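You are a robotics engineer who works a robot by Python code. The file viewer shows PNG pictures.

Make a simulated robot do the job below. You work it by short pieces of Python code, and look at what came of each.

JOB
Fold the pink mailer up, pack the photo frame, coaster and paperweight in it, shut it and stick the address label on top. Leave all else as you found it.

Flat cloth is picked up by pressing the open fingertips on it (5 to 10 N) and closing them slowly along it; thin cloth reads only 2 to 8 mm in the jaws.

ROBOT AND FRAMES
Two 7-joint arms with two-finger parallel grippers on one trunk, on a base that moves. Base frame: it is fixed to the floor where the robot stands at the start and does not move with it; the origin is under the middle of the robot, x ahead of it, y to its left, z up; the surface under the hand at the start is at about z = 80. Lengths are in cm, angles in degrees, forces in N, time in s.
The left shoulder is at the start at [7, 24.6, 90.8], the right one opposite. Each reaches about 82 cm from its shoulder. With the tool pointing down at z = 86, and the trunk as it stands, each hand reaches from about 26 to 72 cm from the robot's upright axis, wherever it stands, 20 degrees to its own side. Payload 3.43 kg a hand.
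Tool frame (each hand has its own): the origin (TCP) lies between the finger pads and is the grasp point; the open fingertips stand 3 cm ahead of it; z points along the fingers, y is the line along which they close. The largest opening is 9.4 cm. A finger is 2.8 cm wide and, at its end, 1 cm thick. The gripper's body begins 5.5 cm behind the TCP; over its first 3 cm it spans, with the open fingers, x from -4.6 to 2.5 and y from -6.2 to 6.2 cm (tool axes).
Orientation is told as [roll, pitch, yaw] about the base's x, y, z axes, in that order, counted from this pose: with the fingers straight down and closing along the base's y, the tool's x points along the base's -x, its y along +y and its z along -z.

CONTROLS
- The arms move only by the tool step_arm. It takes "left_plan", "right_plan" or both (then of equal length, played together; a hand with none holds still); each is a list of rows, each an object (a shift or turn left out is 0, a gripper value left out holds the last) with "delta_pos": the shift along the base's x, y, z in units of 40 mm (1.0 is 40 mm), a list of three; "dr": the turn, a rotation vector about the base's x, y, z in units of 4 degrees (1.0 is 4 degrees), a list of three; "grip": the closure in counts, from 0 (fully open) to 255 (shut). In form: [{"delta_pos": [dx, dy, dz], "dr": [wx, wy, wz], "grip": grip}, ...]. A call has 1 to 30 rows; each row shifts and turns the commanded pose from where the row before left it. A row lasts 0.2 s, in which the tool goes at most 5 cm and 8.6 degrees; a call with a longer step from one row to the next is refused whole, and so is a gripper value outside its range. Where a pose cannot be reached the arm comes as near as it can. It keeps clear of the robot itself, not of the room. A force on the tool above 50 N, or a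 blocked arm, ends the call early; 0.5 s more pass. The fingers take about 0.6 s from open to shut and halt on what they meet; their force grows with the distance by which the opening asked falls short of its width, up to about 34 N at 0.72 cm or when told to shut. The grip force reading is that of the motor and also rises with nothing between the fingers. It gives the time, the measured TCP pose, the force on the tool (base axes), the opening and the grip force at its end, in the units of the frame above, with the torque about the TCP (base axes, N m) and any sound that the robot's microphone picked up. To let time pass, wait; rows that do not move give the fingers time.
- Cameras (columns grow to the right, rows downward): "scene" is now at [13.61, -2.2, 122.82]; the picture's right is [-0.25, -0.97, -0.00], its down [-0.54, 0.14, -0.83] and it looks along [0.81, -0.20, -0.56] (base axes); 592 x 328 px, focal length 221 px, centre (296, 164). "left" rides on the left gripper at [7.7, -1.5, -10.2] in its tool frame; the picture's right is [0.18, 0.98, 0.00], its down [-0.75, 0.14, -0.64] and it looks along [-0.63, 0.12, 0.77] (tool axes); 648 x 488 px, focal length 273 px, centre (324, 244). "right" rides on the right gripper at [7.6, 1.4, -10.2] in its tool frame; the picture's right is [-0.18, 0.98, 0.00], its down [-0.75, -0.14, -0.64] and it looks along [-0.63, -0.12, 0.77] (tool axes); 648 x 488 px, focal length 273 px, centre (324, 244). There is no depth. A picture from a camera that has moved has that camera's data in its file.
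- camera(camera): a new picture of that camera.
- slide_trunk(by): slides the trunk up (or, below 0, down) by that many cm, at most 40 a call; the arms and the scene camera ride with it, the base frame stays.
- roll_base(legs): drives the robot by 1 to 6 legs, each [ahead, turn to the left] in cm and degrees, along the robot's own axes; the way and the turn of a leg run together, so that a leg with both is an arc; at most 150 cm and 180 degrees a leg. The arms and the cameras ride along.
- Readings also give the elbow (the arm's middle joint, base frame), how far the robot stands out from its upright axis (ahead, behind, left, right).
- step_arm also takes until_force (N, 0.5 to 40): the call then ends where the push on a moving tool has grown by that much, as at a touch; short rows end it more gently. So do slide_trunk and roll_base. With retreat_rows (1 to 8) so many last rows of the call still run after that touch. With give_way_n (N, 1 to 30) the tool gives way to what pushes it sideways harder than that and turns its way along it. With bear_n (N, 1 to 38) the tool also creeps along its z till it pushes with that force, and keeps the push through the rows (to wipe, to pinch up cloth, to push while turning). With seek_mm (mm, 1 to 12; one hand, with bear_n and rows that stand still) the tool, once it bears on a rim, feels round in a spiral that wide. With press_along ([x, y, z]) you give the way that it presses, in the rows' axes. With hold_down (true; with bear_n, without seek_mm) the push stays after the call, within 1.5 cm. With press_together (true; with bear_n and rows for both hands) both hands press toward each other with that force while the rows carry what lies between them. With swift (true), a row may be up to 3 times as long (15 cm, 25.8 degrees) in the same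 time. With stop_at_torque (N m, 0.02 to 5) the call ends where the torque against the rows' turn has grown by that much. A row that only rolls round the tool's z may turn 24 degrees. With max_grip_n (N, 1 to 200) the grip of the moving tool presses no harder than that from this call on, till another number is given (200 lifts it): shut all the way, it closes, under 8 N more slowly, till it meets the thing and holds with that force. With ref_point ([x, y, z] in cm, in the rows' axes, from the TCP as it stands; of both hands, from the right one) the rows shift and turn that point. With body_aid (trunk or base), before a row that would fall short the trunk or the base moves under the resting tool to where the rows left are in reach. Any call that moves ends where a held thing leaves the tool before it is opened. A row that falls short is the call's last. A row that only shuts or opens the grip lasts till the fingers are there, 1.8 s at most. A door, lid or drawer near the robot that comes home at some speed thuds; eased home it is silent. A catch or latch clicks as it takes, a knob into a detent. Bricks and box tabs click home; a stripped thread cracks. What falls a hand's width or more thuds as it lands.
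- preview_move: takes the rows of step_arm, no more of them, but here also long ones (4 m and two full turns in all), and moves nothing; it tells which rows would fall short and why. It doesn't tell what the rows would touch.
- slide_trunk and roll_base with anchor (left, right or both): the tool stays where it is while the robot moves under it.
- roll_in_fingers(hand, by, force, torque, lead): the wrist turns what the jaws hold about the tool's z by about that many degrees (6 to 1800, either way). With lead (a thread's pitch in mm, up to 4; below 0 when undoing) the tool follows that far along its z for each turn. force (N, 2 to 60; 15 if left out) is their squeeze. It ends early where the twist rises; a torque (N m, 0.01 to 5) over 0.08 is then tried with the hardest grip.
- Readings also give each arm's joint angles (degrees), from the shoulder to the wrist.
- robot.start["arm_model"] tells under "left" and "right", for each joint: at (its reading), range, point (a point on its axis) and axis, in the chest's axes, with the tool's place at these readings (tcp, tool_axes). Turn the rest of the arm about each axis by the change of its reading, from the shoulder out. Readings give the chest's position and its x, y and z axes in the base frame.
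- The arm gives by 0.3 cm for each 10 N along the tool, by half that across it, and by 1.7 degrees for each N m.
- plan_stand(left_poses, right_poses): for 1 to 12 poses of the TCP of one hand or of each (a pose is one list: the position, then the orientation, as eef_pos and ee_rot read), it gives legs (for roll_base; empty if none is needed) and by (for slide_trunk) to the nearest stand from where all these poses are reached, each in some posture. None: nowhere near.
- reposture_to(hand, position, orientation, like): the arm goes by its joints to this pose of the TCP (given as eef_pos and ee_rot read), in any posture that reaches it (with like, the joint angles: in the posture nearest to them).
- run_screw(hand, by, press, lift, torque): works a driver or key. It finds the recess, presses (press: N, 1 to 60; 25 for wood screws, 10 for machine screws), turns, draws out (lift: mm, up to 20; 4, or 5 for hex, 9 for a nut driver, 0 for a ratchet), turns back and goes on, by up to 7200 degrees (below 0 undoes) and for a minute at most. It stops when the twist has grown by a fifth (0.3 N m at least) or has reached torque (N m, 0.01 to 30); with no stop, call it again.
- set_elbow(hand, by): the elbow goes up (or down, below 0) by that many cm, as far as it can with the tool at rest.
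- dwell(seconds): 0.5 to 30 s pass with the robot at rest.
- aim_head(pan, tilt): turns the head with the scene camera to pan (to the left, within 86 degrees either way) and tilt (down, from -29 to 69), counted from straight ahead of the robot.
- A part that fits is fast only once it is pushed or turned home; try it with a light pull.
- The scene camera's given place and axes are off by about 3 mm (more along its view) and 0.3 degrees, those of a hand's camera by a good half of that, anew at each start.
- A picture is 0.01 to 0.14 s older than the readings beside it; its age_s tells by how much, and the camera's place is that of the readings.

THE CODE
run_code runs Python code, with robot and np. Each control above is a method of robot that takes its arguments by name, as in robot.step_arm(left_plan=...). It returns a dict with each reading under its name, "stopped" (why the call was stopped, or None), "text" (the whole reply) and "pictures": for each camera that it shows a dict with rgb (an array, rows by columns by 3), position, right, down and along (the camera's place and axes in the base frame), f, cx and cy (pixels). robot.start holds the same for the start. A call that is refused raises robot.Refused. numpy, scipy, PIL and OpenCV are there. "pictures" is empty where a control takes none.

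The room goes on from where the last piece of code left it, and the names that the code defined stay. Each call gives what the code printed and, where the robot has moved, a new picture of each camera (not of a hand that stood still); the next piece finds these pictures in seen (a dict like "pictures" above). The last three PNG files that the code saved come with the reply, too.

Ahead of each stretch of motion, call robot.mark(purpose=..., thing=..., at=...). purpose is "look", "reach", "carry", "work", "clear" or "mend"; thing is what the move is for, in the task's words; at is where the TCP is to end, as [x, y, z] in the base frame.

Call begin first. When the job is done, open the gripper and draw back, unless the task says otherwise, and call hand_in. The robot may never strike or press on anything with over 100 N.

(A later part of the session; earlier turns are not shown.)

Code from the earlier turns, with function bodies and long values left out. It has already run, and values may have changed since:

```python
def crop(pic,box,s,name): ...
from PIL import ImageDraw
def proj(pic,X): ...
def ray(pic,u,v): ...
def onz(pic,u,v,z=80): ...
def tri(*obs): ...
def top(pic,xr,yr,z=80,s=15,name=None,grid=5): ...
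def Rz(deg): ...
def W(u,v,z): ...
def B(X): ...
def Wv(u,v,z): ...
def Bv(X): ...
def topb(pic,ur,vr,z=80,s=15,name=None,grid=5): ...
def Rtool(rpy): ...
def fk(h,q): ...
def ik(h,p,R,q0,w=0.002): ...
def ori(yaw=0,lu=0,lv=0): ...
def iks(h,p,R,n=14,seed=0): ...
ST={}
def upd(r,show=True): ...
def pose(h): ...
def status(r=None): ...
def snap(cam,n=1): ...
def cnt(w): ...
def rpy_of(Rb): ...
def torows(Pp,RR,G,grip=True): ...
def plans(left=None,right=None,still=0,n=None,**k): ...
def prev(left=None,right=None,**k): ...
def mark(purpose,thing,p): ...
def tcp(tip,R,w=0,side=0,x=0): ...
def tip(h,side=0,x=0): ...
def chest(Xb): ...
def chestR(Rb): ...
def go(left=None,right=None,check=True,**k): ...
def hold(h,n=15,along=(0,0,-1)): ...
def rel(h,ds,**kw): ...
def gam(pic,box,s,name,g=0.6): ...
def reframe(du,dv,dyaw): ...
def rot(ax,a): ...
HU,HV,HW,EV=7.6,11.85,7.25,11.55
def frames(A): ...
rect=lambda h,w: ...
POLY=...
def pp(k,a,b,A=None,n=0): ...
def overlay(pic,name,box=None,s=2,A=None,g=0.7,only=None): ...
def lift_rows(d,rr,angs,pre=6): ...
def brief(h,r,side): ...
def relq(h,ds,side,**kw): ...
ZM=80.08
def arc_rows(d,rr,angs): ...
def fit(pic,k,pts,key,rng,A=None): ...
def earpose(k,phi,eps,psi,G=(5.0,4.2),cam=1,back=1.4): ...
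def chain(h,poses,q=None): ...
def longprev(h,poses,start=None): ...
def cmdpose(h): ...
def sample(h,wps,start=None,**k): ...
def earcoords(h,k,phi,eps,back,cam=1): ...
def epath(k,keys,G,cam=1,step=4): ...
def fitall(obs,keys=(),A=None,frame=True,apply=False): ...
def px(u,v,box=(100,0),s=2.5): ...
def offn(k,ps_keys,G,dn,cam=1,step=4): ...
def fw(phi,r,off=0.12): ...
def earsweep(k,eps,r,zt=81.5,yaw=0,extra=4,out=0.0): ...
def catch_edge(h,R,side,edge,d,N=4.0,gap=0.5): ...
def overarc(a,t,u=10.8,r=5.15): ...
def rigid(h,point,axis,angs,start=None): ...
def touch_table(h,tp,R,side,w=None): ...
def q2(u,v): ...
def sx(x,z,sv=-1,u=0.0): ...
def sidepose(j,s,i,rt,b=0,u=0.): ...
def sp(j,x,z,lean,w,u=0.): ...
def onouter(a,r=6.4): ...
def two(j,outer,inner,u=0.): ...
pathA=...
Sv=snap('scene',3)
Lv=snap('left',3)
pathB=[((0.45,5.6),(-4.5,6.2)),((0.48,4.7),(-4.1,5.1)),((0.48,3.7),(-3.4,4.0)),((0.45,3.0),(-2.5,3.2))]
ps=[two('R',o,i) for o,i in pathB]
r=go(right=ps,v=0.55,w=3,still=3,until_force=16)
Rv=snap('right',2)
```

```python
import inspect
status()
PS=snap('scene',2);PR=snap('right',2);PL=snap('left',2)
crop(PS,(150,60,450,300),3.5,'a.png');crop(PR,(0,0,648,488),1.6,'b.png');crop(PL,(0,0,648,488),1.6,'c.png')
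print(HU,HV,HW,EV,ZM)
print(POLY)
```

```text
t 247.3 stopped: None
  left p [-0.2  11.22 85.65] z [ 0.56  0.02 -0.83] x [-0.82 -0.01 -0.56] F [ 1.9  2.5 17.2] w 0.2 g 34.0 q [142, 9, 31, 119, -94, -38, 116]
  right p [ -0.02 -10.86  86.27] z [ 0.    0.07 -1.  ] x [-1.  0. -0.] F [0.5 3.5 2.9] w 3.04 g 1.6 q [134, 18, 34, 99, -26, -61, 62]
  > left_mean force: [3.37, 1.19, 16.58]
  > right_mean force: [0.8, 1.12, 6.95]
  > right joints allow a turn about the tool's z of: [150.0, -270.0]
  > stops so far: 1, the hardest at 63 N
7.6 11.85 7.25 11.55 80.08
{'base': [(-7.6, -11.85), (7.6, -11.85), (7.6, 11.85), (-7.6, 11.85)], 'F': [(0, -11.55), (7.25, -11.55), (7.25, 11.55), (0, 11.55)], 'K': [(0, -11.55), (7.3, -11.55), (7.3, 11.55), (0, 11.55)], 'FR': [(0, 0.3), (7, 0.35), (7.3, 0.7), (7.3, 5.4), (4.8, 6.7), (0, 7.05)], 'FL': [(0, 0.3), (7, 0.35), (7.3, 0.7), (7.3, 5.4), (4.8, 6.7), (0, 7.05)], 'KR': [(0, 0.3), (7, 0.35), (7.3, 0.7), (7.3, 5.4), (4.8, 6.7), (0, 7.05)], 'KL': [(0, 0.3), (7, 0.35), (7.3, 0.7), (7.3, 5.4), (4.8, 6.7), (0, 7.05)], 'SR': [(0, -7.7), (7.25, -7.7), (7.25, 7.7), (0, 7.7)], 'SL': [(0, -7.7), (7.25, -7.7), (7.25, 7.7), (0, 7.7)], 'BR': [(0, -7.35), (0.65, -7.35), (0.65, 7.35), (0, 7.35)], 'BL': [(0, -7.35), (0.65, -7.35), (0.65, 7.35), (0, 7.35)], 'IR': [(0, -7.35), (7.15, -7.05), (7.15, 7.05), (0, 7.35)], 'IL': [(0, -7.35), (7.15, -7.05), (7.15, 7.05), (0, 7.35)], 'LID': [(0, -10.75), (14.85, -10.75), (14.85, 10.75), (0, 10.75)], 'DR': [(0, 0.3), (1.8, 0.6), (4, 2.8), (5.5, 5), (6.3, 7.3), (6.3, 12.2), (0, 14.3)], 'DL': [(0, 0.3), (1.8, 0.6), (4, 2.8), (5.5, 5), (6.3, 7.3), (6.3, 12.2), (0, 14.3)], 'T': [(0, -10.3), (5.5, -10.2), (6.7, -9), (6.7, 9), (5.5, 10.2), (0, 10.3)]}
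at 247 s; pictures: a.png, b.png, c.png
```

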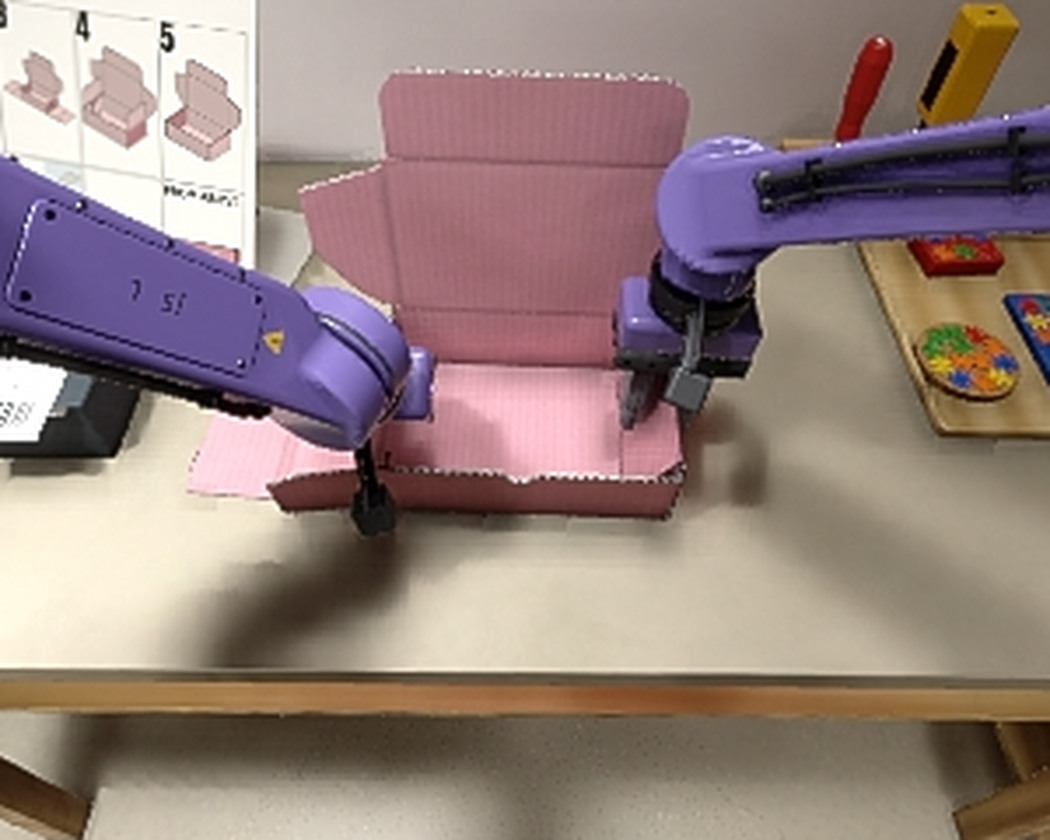

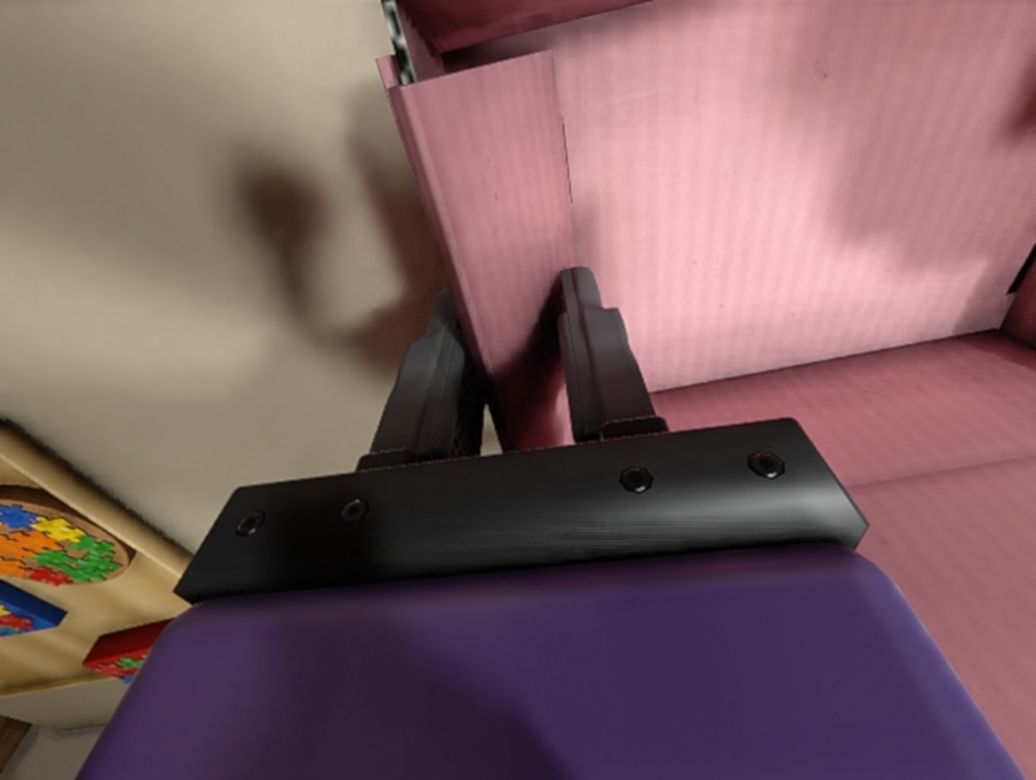

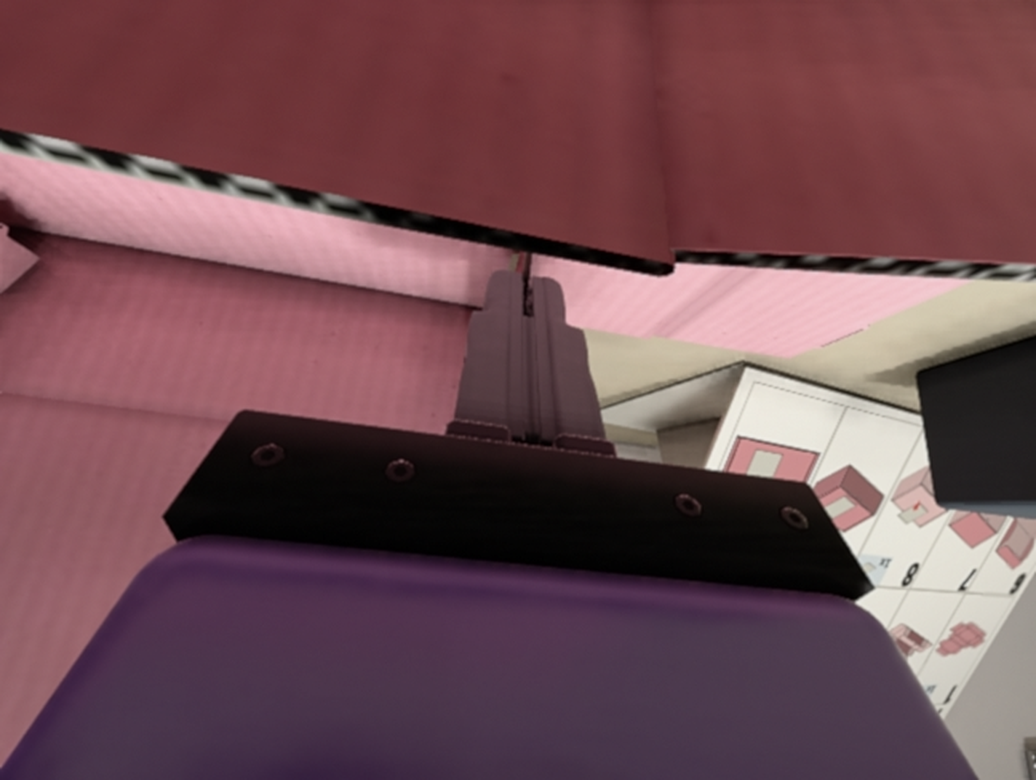

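```python
print(tip('right',-1),tip('right',1))
pathC=[((0.32,3.05),(-2.1,3.1)),((0.28,2.85),(-1.4,2.85)),((0.22,2.7),(-0.85,2.7))]
wp=[two('R',a,b) for a,b in pathC]
mark('work','mailer: right inner wall',wp[-1][0])
r=go(right=wp,v=0.12,w=1.0,n=12,still=3,until_force=14)
print(tip('right',-1),tip('right',1))
print(r['text'])
PR=snap('right',2);crop(PR,(150,0,450,300),3.2,'b.png')
```

```text
[ -0.02 -12.17  83.17] [-0.   -9.14 83.38]
t 250.8 stopped: None
  left p [-0.22 11.15 85.65] z [ 0.57  0.01 -0.82] x [-0.82 -0.01 -0.57] F [ 1.6  1.5 15.2] w 0.2 g 34.1 q [141, 9, 31, 119, -94, -38, 117]
  right p [ -0.04 -11.47  85.91] z [-0.01 -0.   -1.  ] x [-1.    0.    0.01] F [ 0.2 -1.   6. ] w 1.36 g 16.3 q [133, 17, 34, 98, -27, -64, 64]
  > left_mean force: [2.62, 1.35, 16.21]
  > right_mean force: [-0.24, -1.46, 5.82]
  > right joints allow a turn about the tool's z of: [140.0, -270.0]
  > stops so far: 1, the hardest at 63 N
[ -0.05 -12.16  82.91] [ -0.05 -10.8   82.91]
t: 250.8
left_eef_pos: [73.48, -4.31, 85.65]
left_ee_rot: [0.3, -34.5, -12.6]
left_contact_force: [1.9, 1.1, 15.2]
left_mean force: [2.62, 1.35, 16.21]
left_still pressing with: 16
left_torque: [-0.16, -0.04, 0.1]
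left_gripper_width: 0.2
left_finger_force: 34.1
left_joint angles: [141.4, 9.1, 30.8, 118.8, -94.4, -37.8, 116.7]
left_elbow: [53.56, 18.01, 126.39]
right_eef_pos: [68.4, -26.36, 85.91]
right_ee_rot: [-0.1, 0.3, -13.6]
right_contact_force: [0.0, -1.0, 6.0]
right_mean force: [-0.24, -1.46, 5.82]
right_torque: [0.21, 0.02, -0.01]
right_gripper_width: 1.36
right_finger_force: 16.3
right_joint angles: [132.9, 16.6, 34.1, 98.1, -27.3, -63.8, 64.3]
right_elbow: [43.99, -40.58, 122.62]
right joints allow a turn about the tool's z of: [140.0, -270.0]
trunk travel left (down, up): [-63.2, 20.8]
robot x, y, heading: [21.05, -3.86, -11.0]
stands out: [56.6, 27.2, 34.4, 38.5]
chest position: [20.95, -4.06, 105.3]
chest axes: [[0.9807, -0.1954, 0.0019], [0.1954, 0.9807, 0.0001], [-0.0019, 0.0002, 1.0]]
head pan, tilt: [0.0, 49.9]
stops so far: 1, the hardest at 63 N
at 251 s; pictures: scene, right, b.png
```

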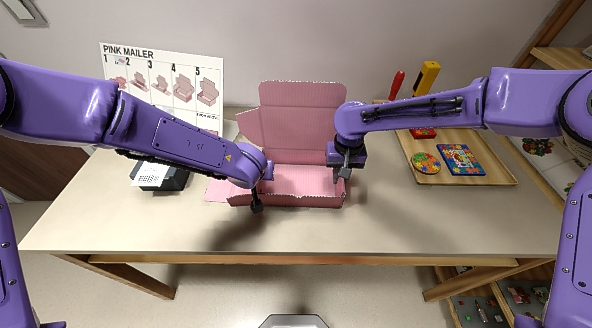

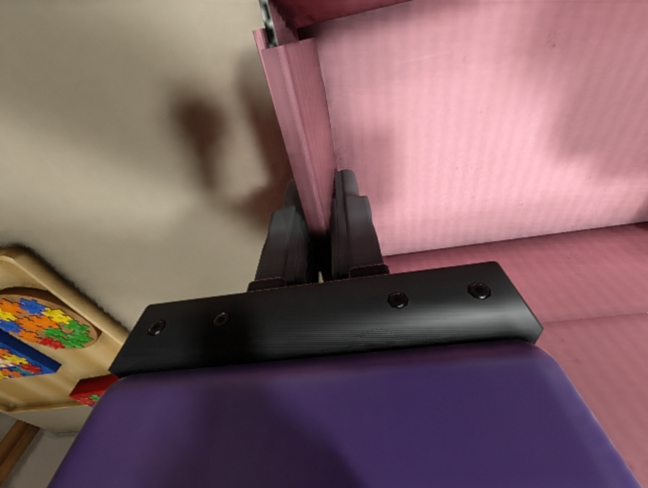

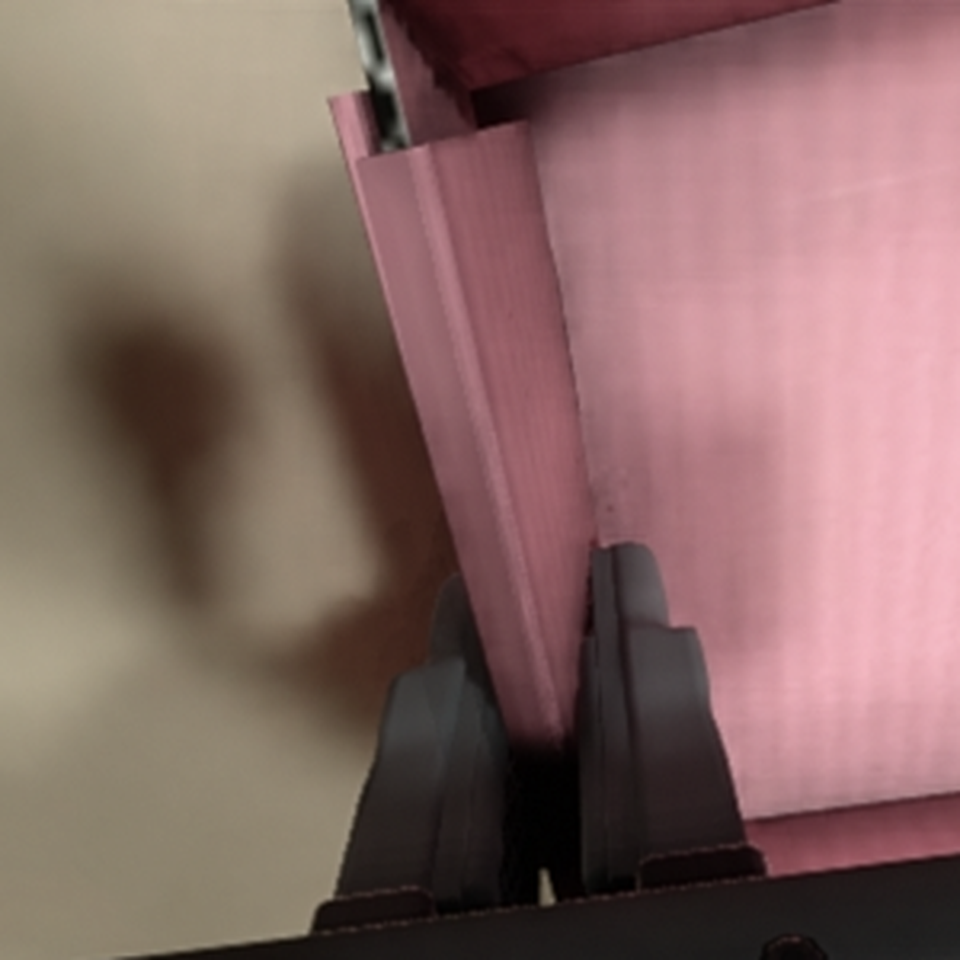

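```python
p,R=cmdpose('right');print(p)
r=go(right=[(p+[0,-0.12,0.05],R,0.5)],n=6,still=3,until_force=14)
print(tip('right',-1),tip('right',1))
PR=snap('right',2);crop(PR,(150,0,450,300),3.2,'b.png')
```

```text
[ -0.04 -11.46  85.73]
t 252.8 stopped: None
  left p [-0.22 11.17 85.65] z [ 0.57  0.01 -0.82] x [-0.82 -0.01 -0.57] F [ 2.   2.3 15.1] w 0.2 g 33.8 q [141, 9, 31, 119, -95, -38, 117]
  right p [ -0.03 -11.52  85.87] z [-0.01 -0.   -1.  ] x [-1.    0.    0.01] F [-1.3  3.1  2.5] w 1.25 g 33.9 q [133, 17, 34, 98, -27, -64, 64]
  > left_mean force: [1.74, 0.86, 16.03]
  > right_mean force: [0.44, 2.35, 2.79]
  > right joints allow a turn about the tool's z of: [150.0, -270.0]
  > stops so far: 1, the hardest at 63 N
[ -0.06 -12.15  82.87] [ -0.05 -10.9   82.87]
at 253 s; pictures: scene, b.png
```

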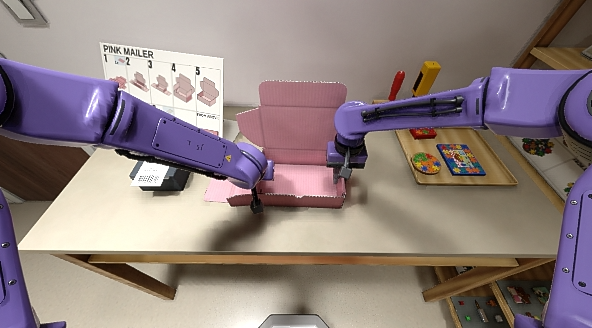

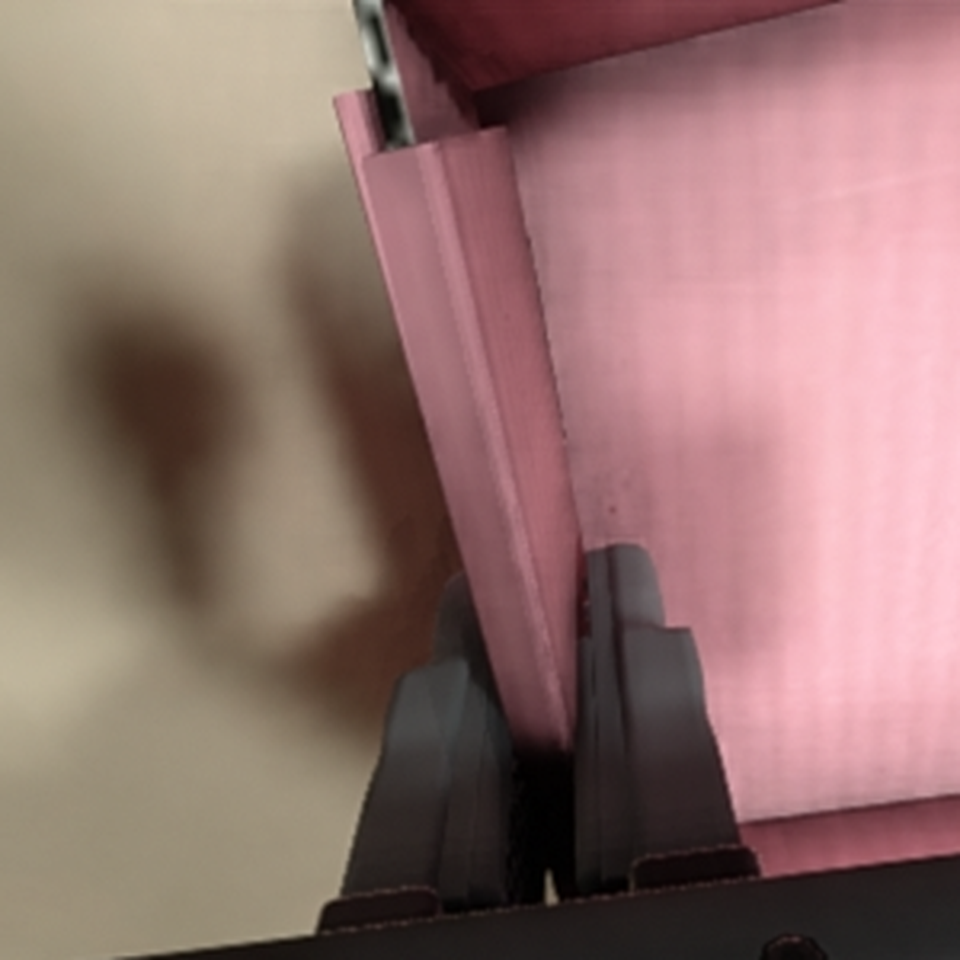

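```python
PR=snap('right',6)
g=dict(PR);g['rgb']=(255*(PR['rgb']/255.)**0.7).astype(np.uint8)
crop(g,(235,0,345,110),9,'a.png')
crop(g,(260,100,380,260),6,'b.png')
def onu(pic,c,r,u):
    d=Bv(ray(pic,c,r));o=B(pic['position']);return o+d*(u-o[0])/d[0]
print('cam',B(PR['position']))
for n,(c,r),z in [('out top outer',(254.7,29.7),87.33),('out top inner',(265,28.8),87.33),('bridge FL',(264.4,48.8),87.55),('bridge FR',(286.9,44.4),87.55),('inner foot',(307.8,40),80.3),('base corner',(299.4,28.8),80.18),('inner foot mid',(331,168),80.3)]:
    print(n,B(onz(PR,c,r,z)))
```

```text
cam [ -7.57 -10.09  96.14]
out top outer [ -7.67 -11.86  87.33]
out top inner [ -7.64 -11.6   87.33]
bridge FL [ -7.25 -11.71  87.55]
bridge FR [ -7.23 -11.11  87.55]
inner foot [ -6.93 -10.98  80.3 ]
base corner [ -7.4  -11.27  80.18]
inner foot mid [ -0.54 -10.99  80.3 ]
at 253 s; pictures: a.png, b.png
```

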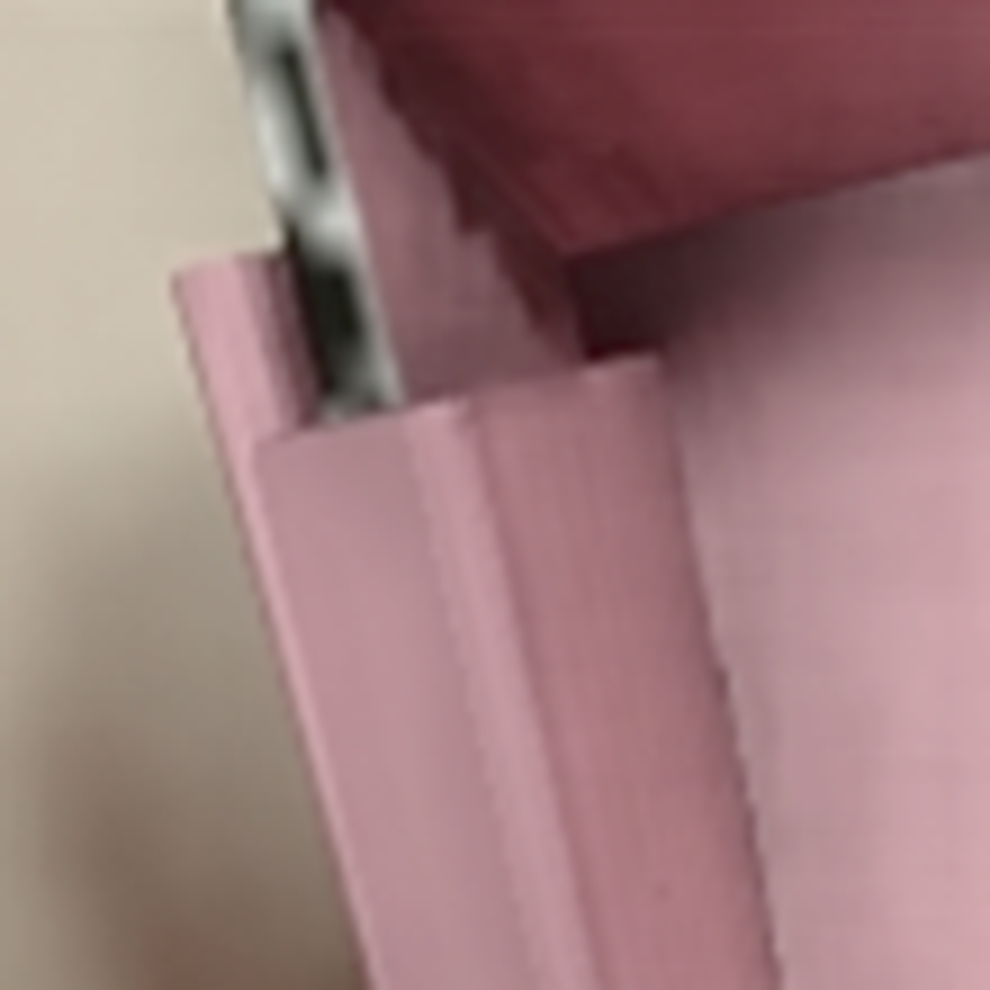

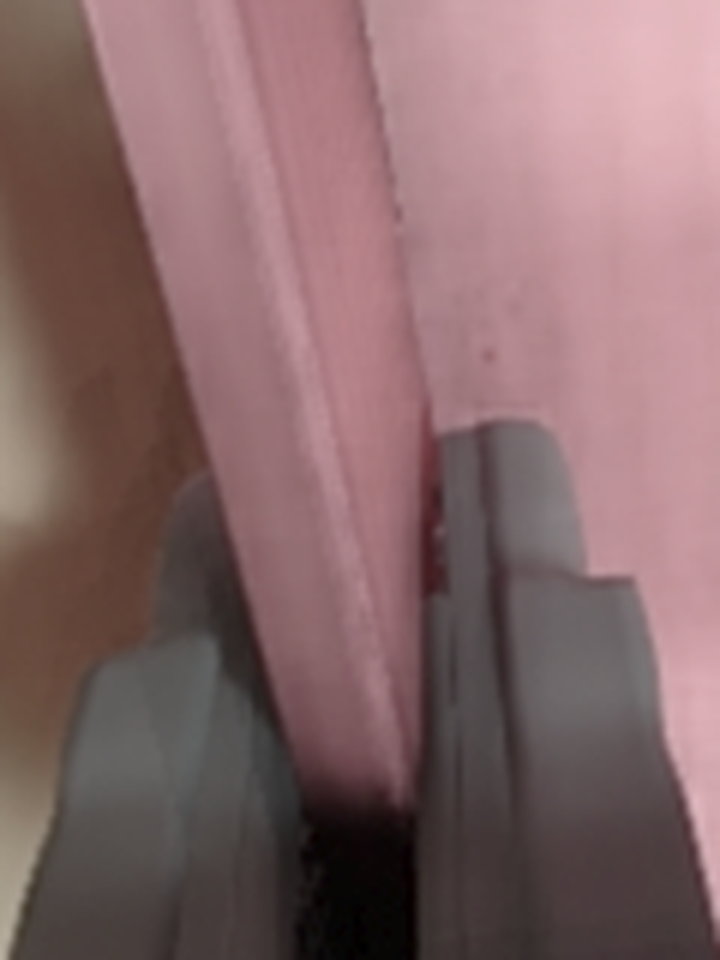

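```python
p,R=cmdpose('right');print(p)
r=go(right=[(p+[0,0.08,-0.1],R,0.9),(p+[0,0.1,-1.2],R,0.9)],n=10,still=3,until_force=30)
print(tip('right',-1),tip('right',1))
PR=snap('right',4)
g=dict(PR);g['rgb']=(255*(PR['rgb']/255.)**0.7).astype(np.uint8)
crop(g,(235,0,345,110),9,'a.png')
```

```text
[ -0.01 -11.57  85.8 ]
t 255.6 stopped: None
  left p [-0.23 11.17 85.64] z [ 0.57  0.01 -0.82] x [-0.82 -0.01 -0.57] F [ 2.6  0.9 14.7] w 0.2 g 33.8 q [141, 9, 31, 119, -95, -38, 117]
  right p [  0.14 -11.6   85.53] z [ 0. -0. -1.] x [-1.  0. -0.] F [-0.6 -1.9 19.9] w 1.26 g 17.2 q [132, 16, 34, 98, -28, -63, 64]
  > left_mean force: [3.29, 0.59, 15.81]
  > right_mean force: [-1.32, -2.15, 20.37]
  > right joints allow a turn about the tool's z of: [150.0, -270.0]
  > stops so far: 1, the hardest at 63 N
[  0.14 -12.23  82.53] [  0.15 -10.97  82.53]
at 256 s; pictures: scene, right, a.png
```

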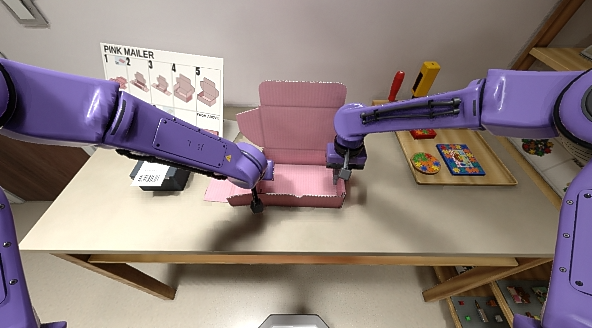

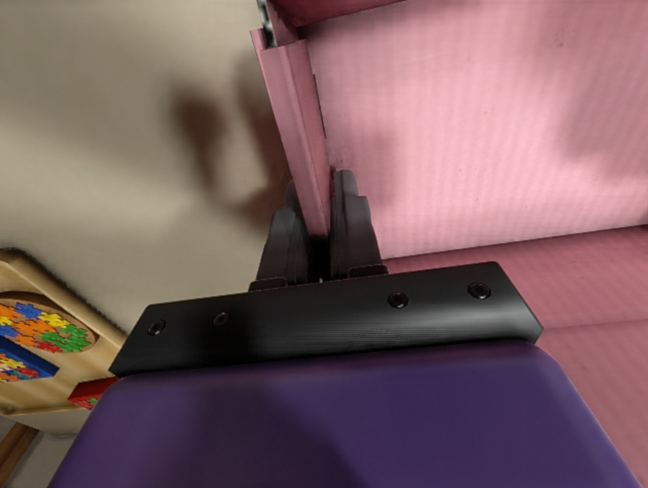

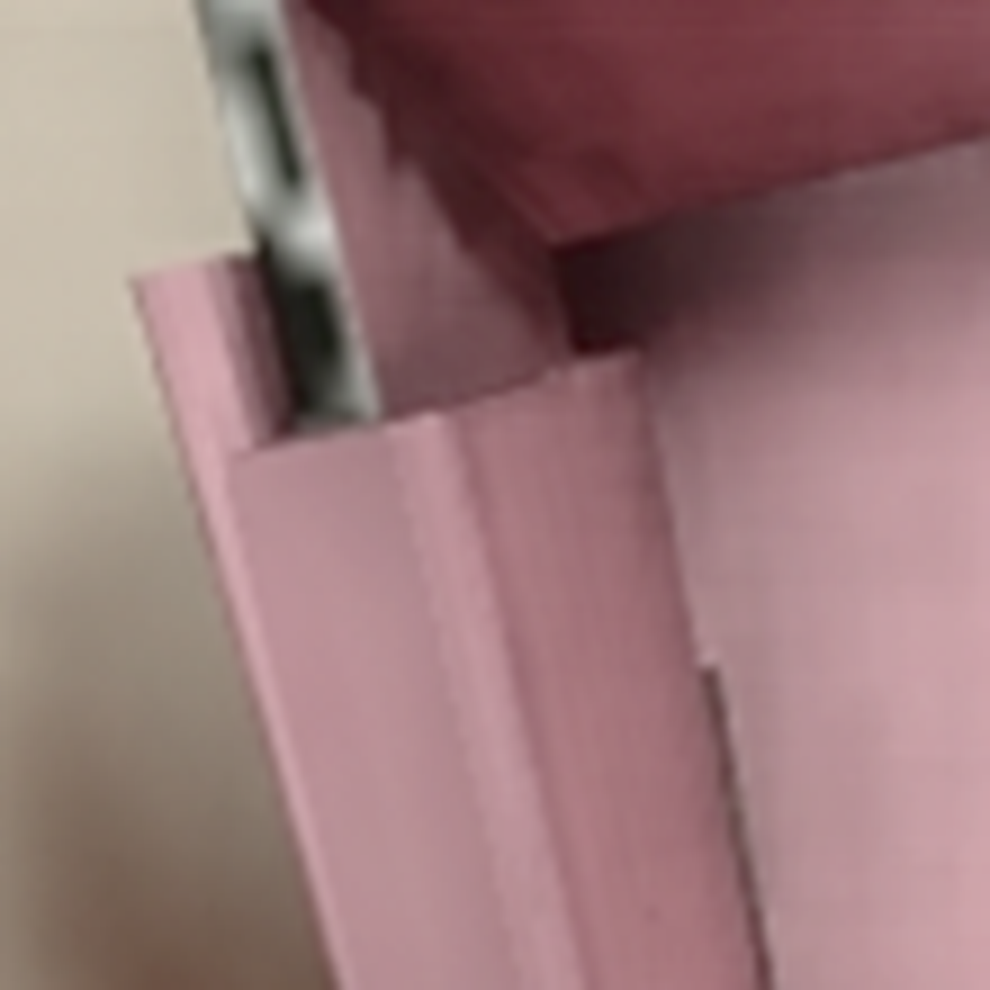

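```python
p,R=pose('right');v0=-11.58
wp=[(np.array([p[0],v0,p[2]+0.1]),R,1.17)]
for t in np.linspace(0,1,9)[1:]:
    Rk=ori(0,lu=-32*t);wp.append((tcp([0.14+1.66*t,v0,82.55-0.2*t],Rk),Rk,1.17))
mark('work','mailer: right inner wall, top down',wp[-1][0]-[0,0,0.8])
r=go(right=wp,v=0.6,w=4,until_force=25)
print(tip('right',-1),tip('right',1))
PR=snap('right',2);crop(PR,(0,0,648,488),1.6,'b.png')
```

```text
t 258.4 stopped: None
  left p [-0.24 11.13 85.64] z [ 0.57  0.01 -0.82] x [-0.82 -0.01 -0.57] F [ 0.4  0.1 16.1] w 0.2 g 33.8 q [141, 9, 31, 119, -95, -38, 117]
  right p [  0.07 -11.57  84.81] z [ 0.52 -0.   -0.85] x [-0.85 -0.   -0.52] F [2.5 0.6 8.5] w 1.32 g 8.7 q [146, 3, 23, 120, -91, -27, 115]
  > right joints allow a turn about the tool's z of: [50.0, -290.0]
  > stops so far: 1, the hardest at 63 N
[  1.64 -12.24  82.26] [  1.64 -10.92  82.25]
at 258 s; pictures: scene, right, b.png
```

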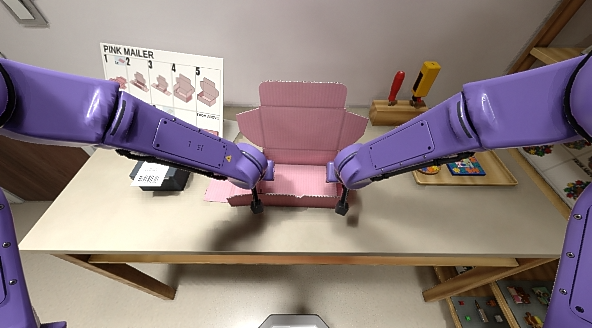

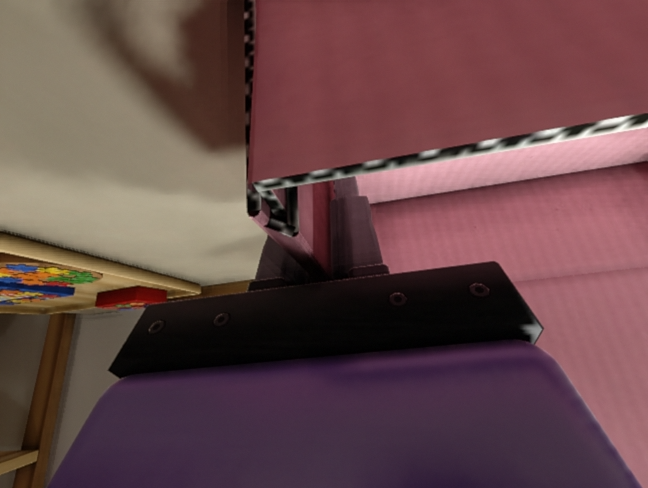

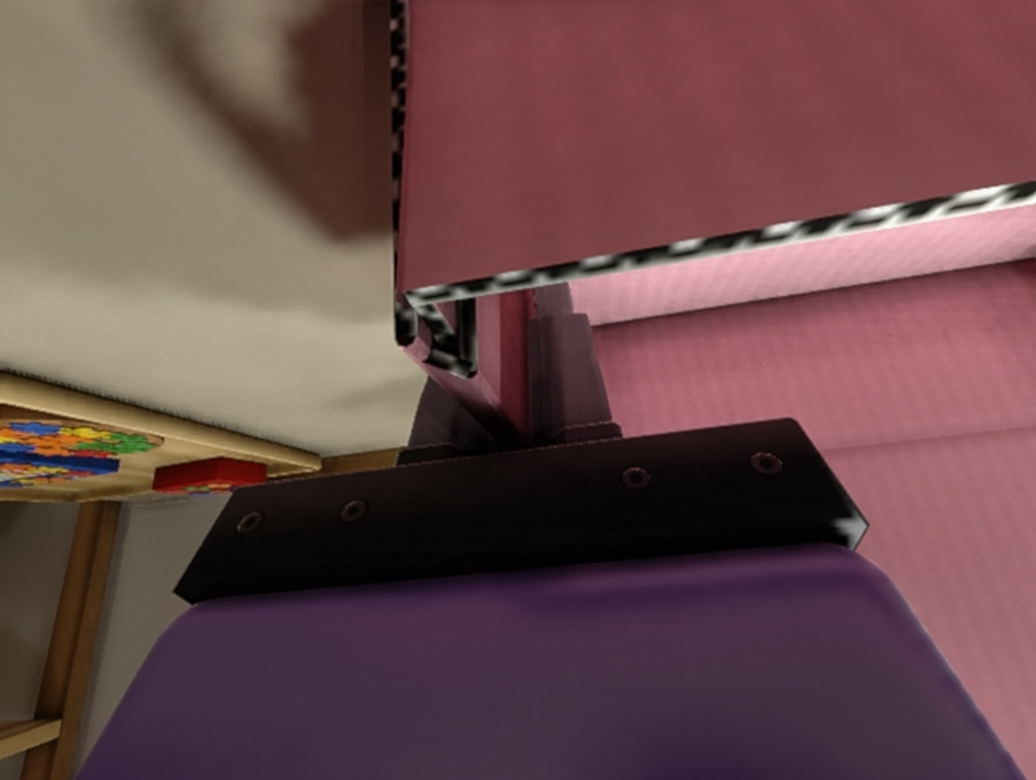

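```python
crop(PR,(220,150,340,270),7,'a.png')
p,R=cmdpose('right')
r=go(right=[(p+[0,0,-1.6],R)],n=12,still=3,until_force=26)
print(tip('right',-1),tip('right',1))
PR=snap('right',2);crop(PR,(220,150,340,270),7,'b.png')
```

```text
t 261.6 stopped: stopped in row 13 (right hand): the force on the tool changed by as much as was asked; the commanded pose now lies on the row's line, as far along as the tool got
  left p [-0.08 11.25 85.59] z [ 0.57  0.01 -0.82] x [-0.82 -0.01 -0.57] F [ 0.4  0.9 16.2] w 0.2 g 34.1 q [141, 9, 31, 119, -95, -38, 117]
  right p [ -0.17 -11.6   84.01] z [ 0.49 -0.   -0.87] x [-0.87  0.   -0.49] F [ 0.1 -0.4  6.9] w 1.32 g 8.8 q [146, 2, 22, 119, -85, -25, 109]
  > right joints allow a turn about the tool's z of: [60.0, -280.0]
  > stops so far: 1, the hardest at 63 N
  > stopped in row 13 (right hand): the force on the tool changed by as much as was asked; the commanded pose now lies on the row's line, as far along as the tool got
[  1.3  -12.26  81.39] [  1.3  -10.94  81.39]
at 262 s; pictures: scene, right, a.png, b.png
```

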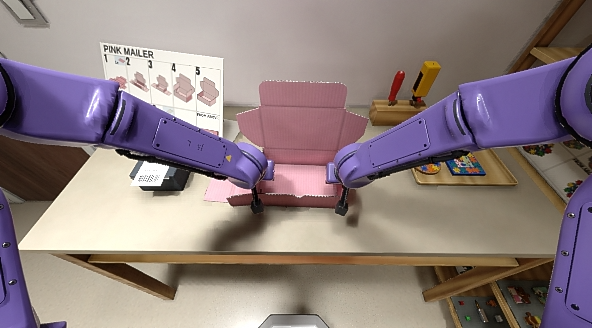

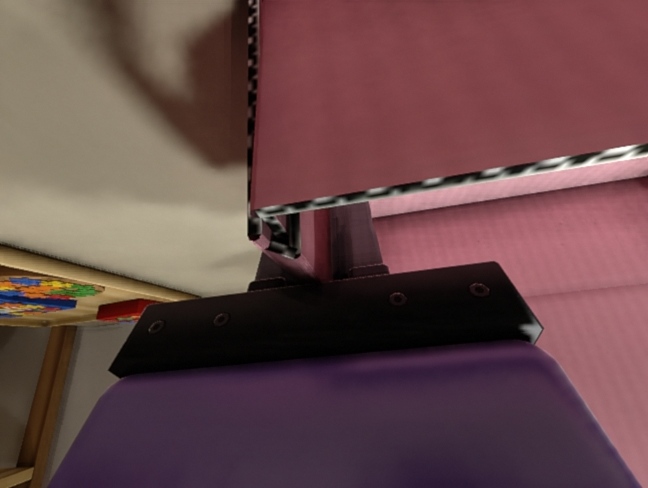

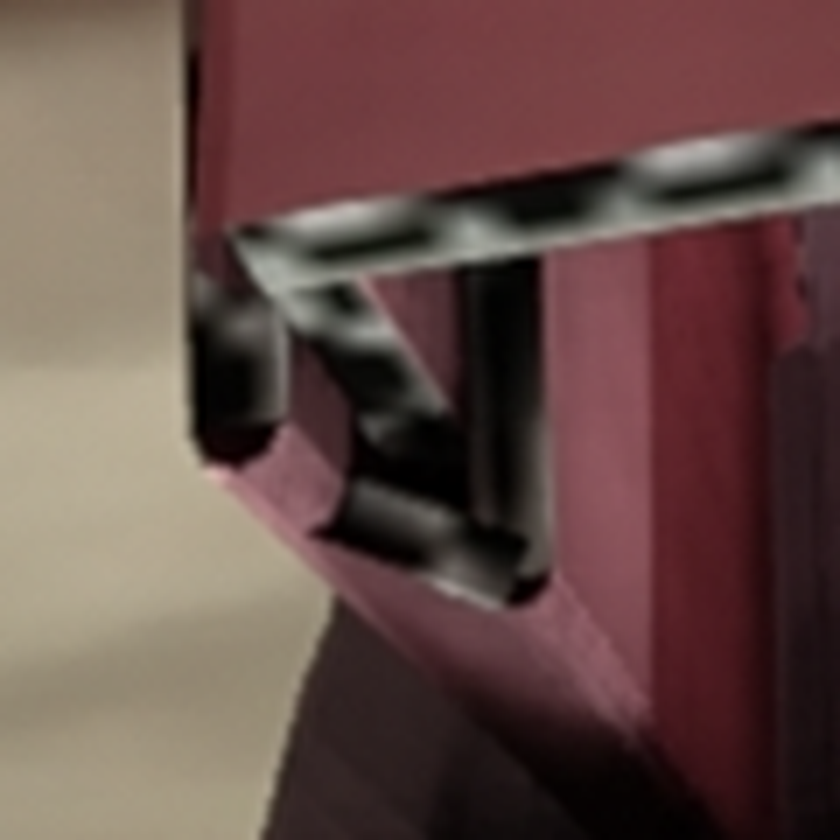

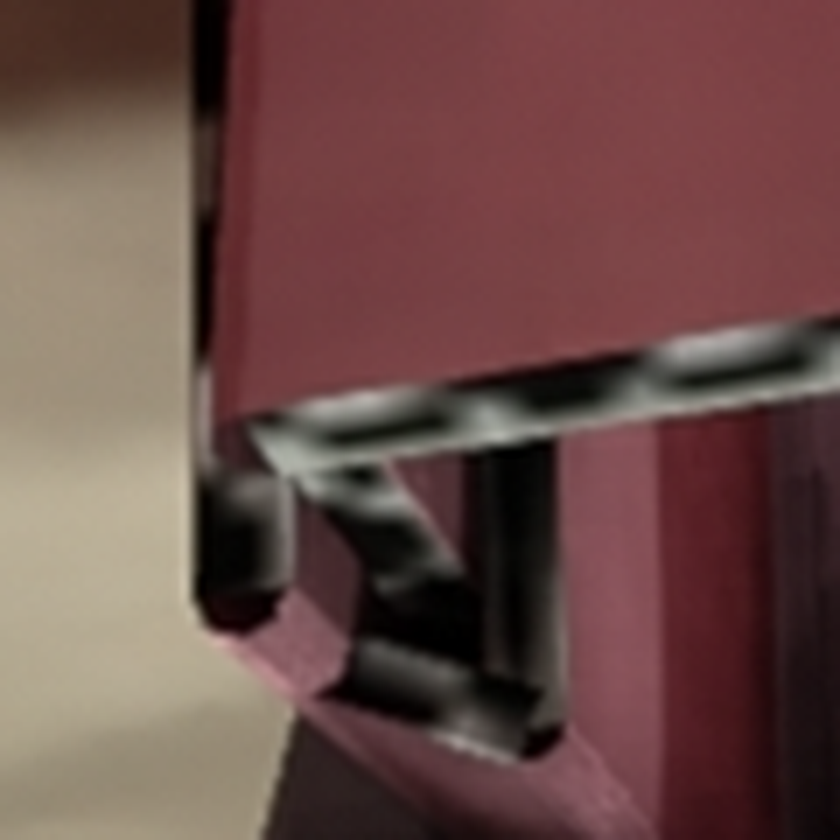

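```python
PR=snap('right',6)
def ov2(pic,h,name,box,s,A=None,only=None,dv=0):
    im=overlay(pic,name,box,s,A,only=only);d=ImageDraw.Draw(im)
    p,R=pose(h);w=ST[h+'_gripper_width']
    for sd in(-1,1):
        for x in(1.4,):
            X=[W(*(p+R@np.array([x,sd*w/2,z]))) for z in np.arange(-5.5,3.01,0.25)]
            for a,b in (proj(pic,np.array(X))-box[:2])*s: d.ellipse([a-2,b-2,a+2,b+2],fill=(0,255,0))
    X=[W(*(p+R@np.array([2.5,y,-5.5]))) for y in np.arange(-6,6,0.25)]
    for a,b in (proj(pic,np.array(X))-box[:2])*s: d.ellipse([a-2,b-2,a+2,b+2],fill=(255,255,0))
    im.save(name)
ov2(PR,'right','a.png',(220,150,400,310),5.5,A={'SR':90,'BR':60,'IR':120,'FR':90,'KR':90,'F':87},only=['F','FR','SR','BR','IR','base'])
def onu(pic,c,r,u):
    d=Bv(ray(pic,c,r));o=B(pic['position']);return o+d*(u-o[0])/d[0]
print('cam',B(PR['position']))
f=lambda x,y:(220+x/7,150+y/7)
for n,xy,u in [('outer top centre',(243,590),-7.7),('outer low',(200,200),-7.7),('bridge start',(350,668),-7.35),('bridge end',(530,715),-7.35),('inner top',(522,700),-7.35),('inner low',(512,450),-7.32),('front top corner',(262,440),-7.8),('ear top at bridge',(420,560),-7.3)]:
    print(n,onu(PR,*f(*xy),u))
for c,r in [(262,211),(450,181),(640,150)]: print('front top',B(onz(PR,c,r,87.33)))
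```

```text
cam [-11.72 -10.22  89.28]
outer top centre [ -7.7  -11.91  87.36]
outer low [ -7.7  -12.03  86.22]
bridge start [ -7.35 -11.77  87.46]
bridge end [ -7.35 -11.31  87.66]
inner top [ -7.35 -11.33  87.61]
inner low [ -7.32 -11.33  86.9 ]
front top corner [ -7.8  -11.82  87.02]
ear top at bridge [ -7.3  -11.6   87.17]
front top [ -8.36 -11.52  87.33]
front top [-8.33 -8.89 87.33]
front top [-8.32 -6.61 87.33]
at 262 s; pictures: a.png
```

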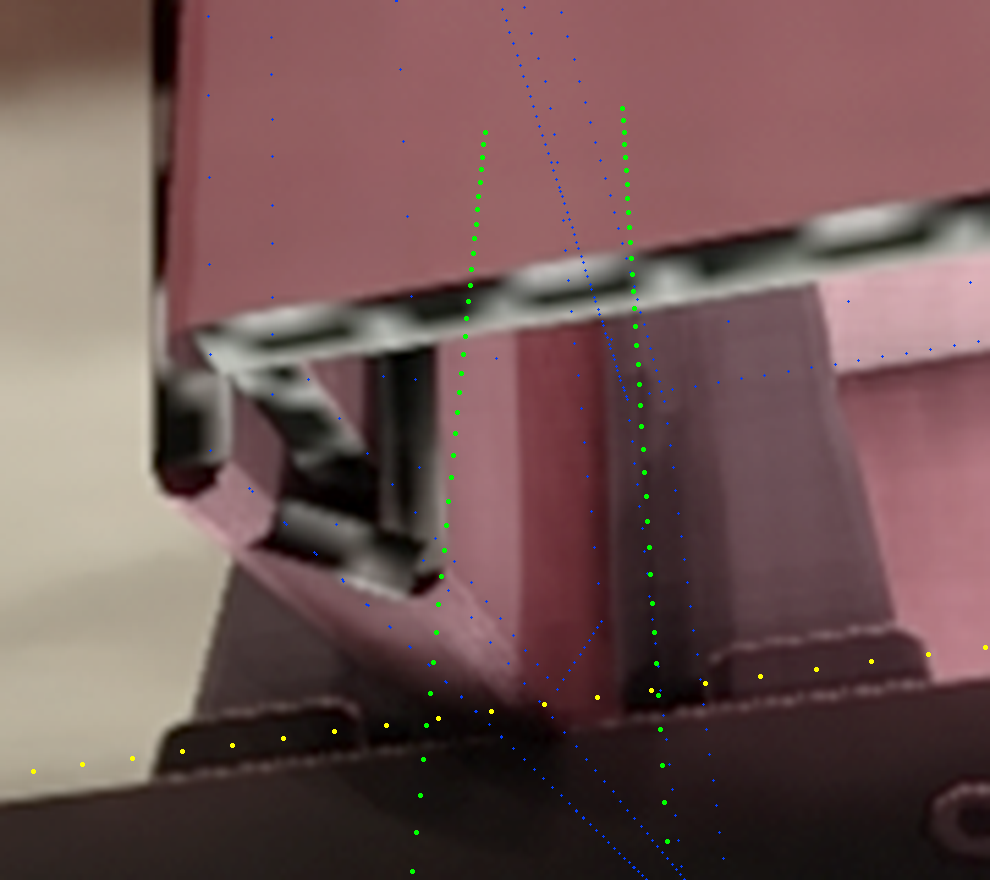

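```python
p,R=cmdpose('right')
r=go(right=[(p+[0,0,-0.9],R)],n=6,still=6,until_force=36)
print(tip('right',-1),tip('right',1))
PR=snap('right',3);crop(PR,(220,150,340,270),7,'b.png')
```

```text
t 264.1 stopped: None
  left p [-0.08 11.27 85.59] z [ 0.57  0.01 -0.82] x [-0.82 -0.01 -0.57] F [ 4.1  0.8 16.2] w 0.2 g 34.4 q [141, 9, 31, 119, -95, -38, 117]
  right p [ -0.05 -11.73  83.89] z [ 0.49  0.   -0.87] x [-0.87  0.01 -0.49] F [ 1.6 -0.6 29.6] w 1.33 g 8.9 q [145, 2, 22, 119, -85, -24, 108]
  > left_mean force: [3.53, -0.24, 15.68]
  > right_mean force: [2.67, -0.42, 30.4]
  > right joints allow a turn about the tool's z of: [50.0, -270.0]
  > stops so far: 1, the hardest at 63 N
[  1.41 -12.4   81.27] [  1.42 -11.07  81.27]
at 264 s; pictures: scene, b.png
```

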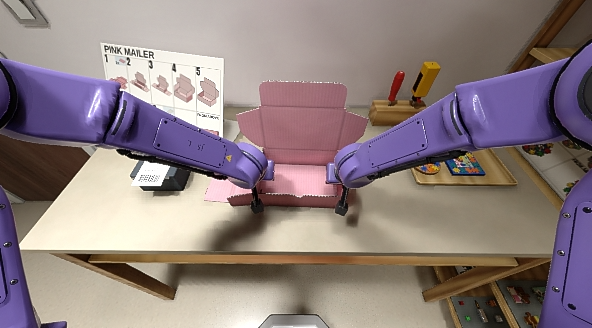

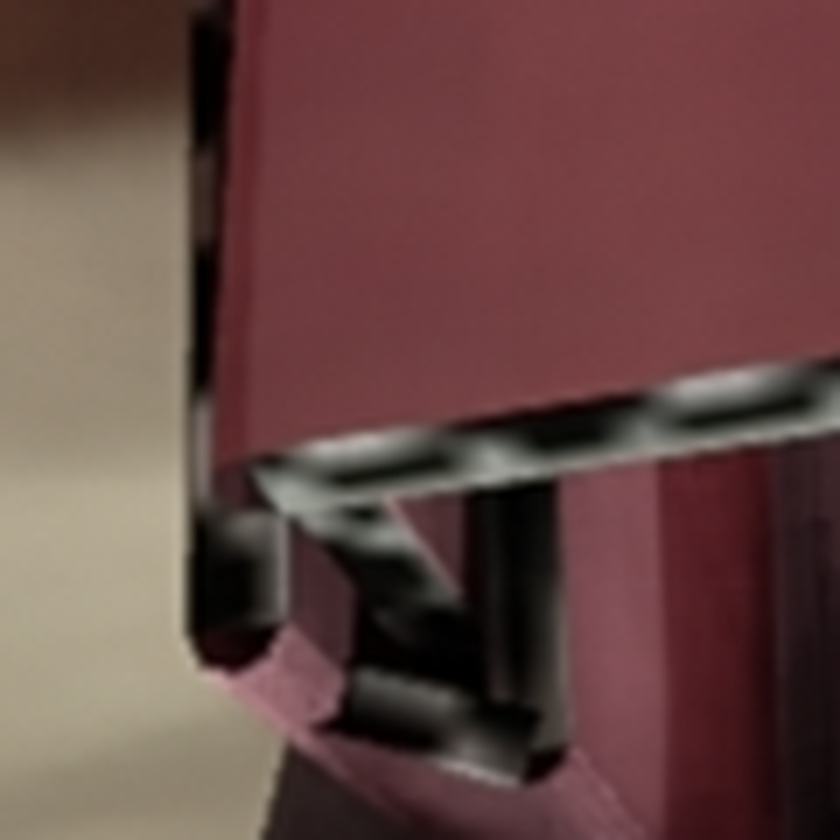

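```python
r=upd(robot.dwell(seconds=0.5),False)
print(Bv(r['right_torque']),Bv(r['right_contact_force']),r.get('right_mean force'))
PS=snap('scene',8);PL=snap('left',4);PR=snap('right',6)
crop(PS,(300,150,380,225),11,'a.png')
g=dict(PL);g['rgb']=(255*(PL['rgb']/255.)**0.6).astype(np.uint8)
crop(g,(0,60,160,240),5.5,'b.png')
g=dict(PR);g['rgb']=(255*(PR['rgb']/255.)**0.55).astype(np.uint8)
crop(g,(230,0,400,300),3.3,'c.png')
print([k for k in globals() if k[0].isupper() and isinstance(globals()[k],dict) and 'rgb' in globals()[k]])
```

```text
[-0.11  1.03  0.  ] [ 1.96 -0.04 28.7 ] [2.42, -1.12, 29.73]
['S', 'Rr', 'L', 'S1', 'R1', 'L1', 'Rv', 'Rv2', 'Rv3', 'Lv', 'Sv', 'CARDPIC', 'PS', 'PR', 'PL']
at 265 s; pictures: scene, a.png, b.png, c.png
```

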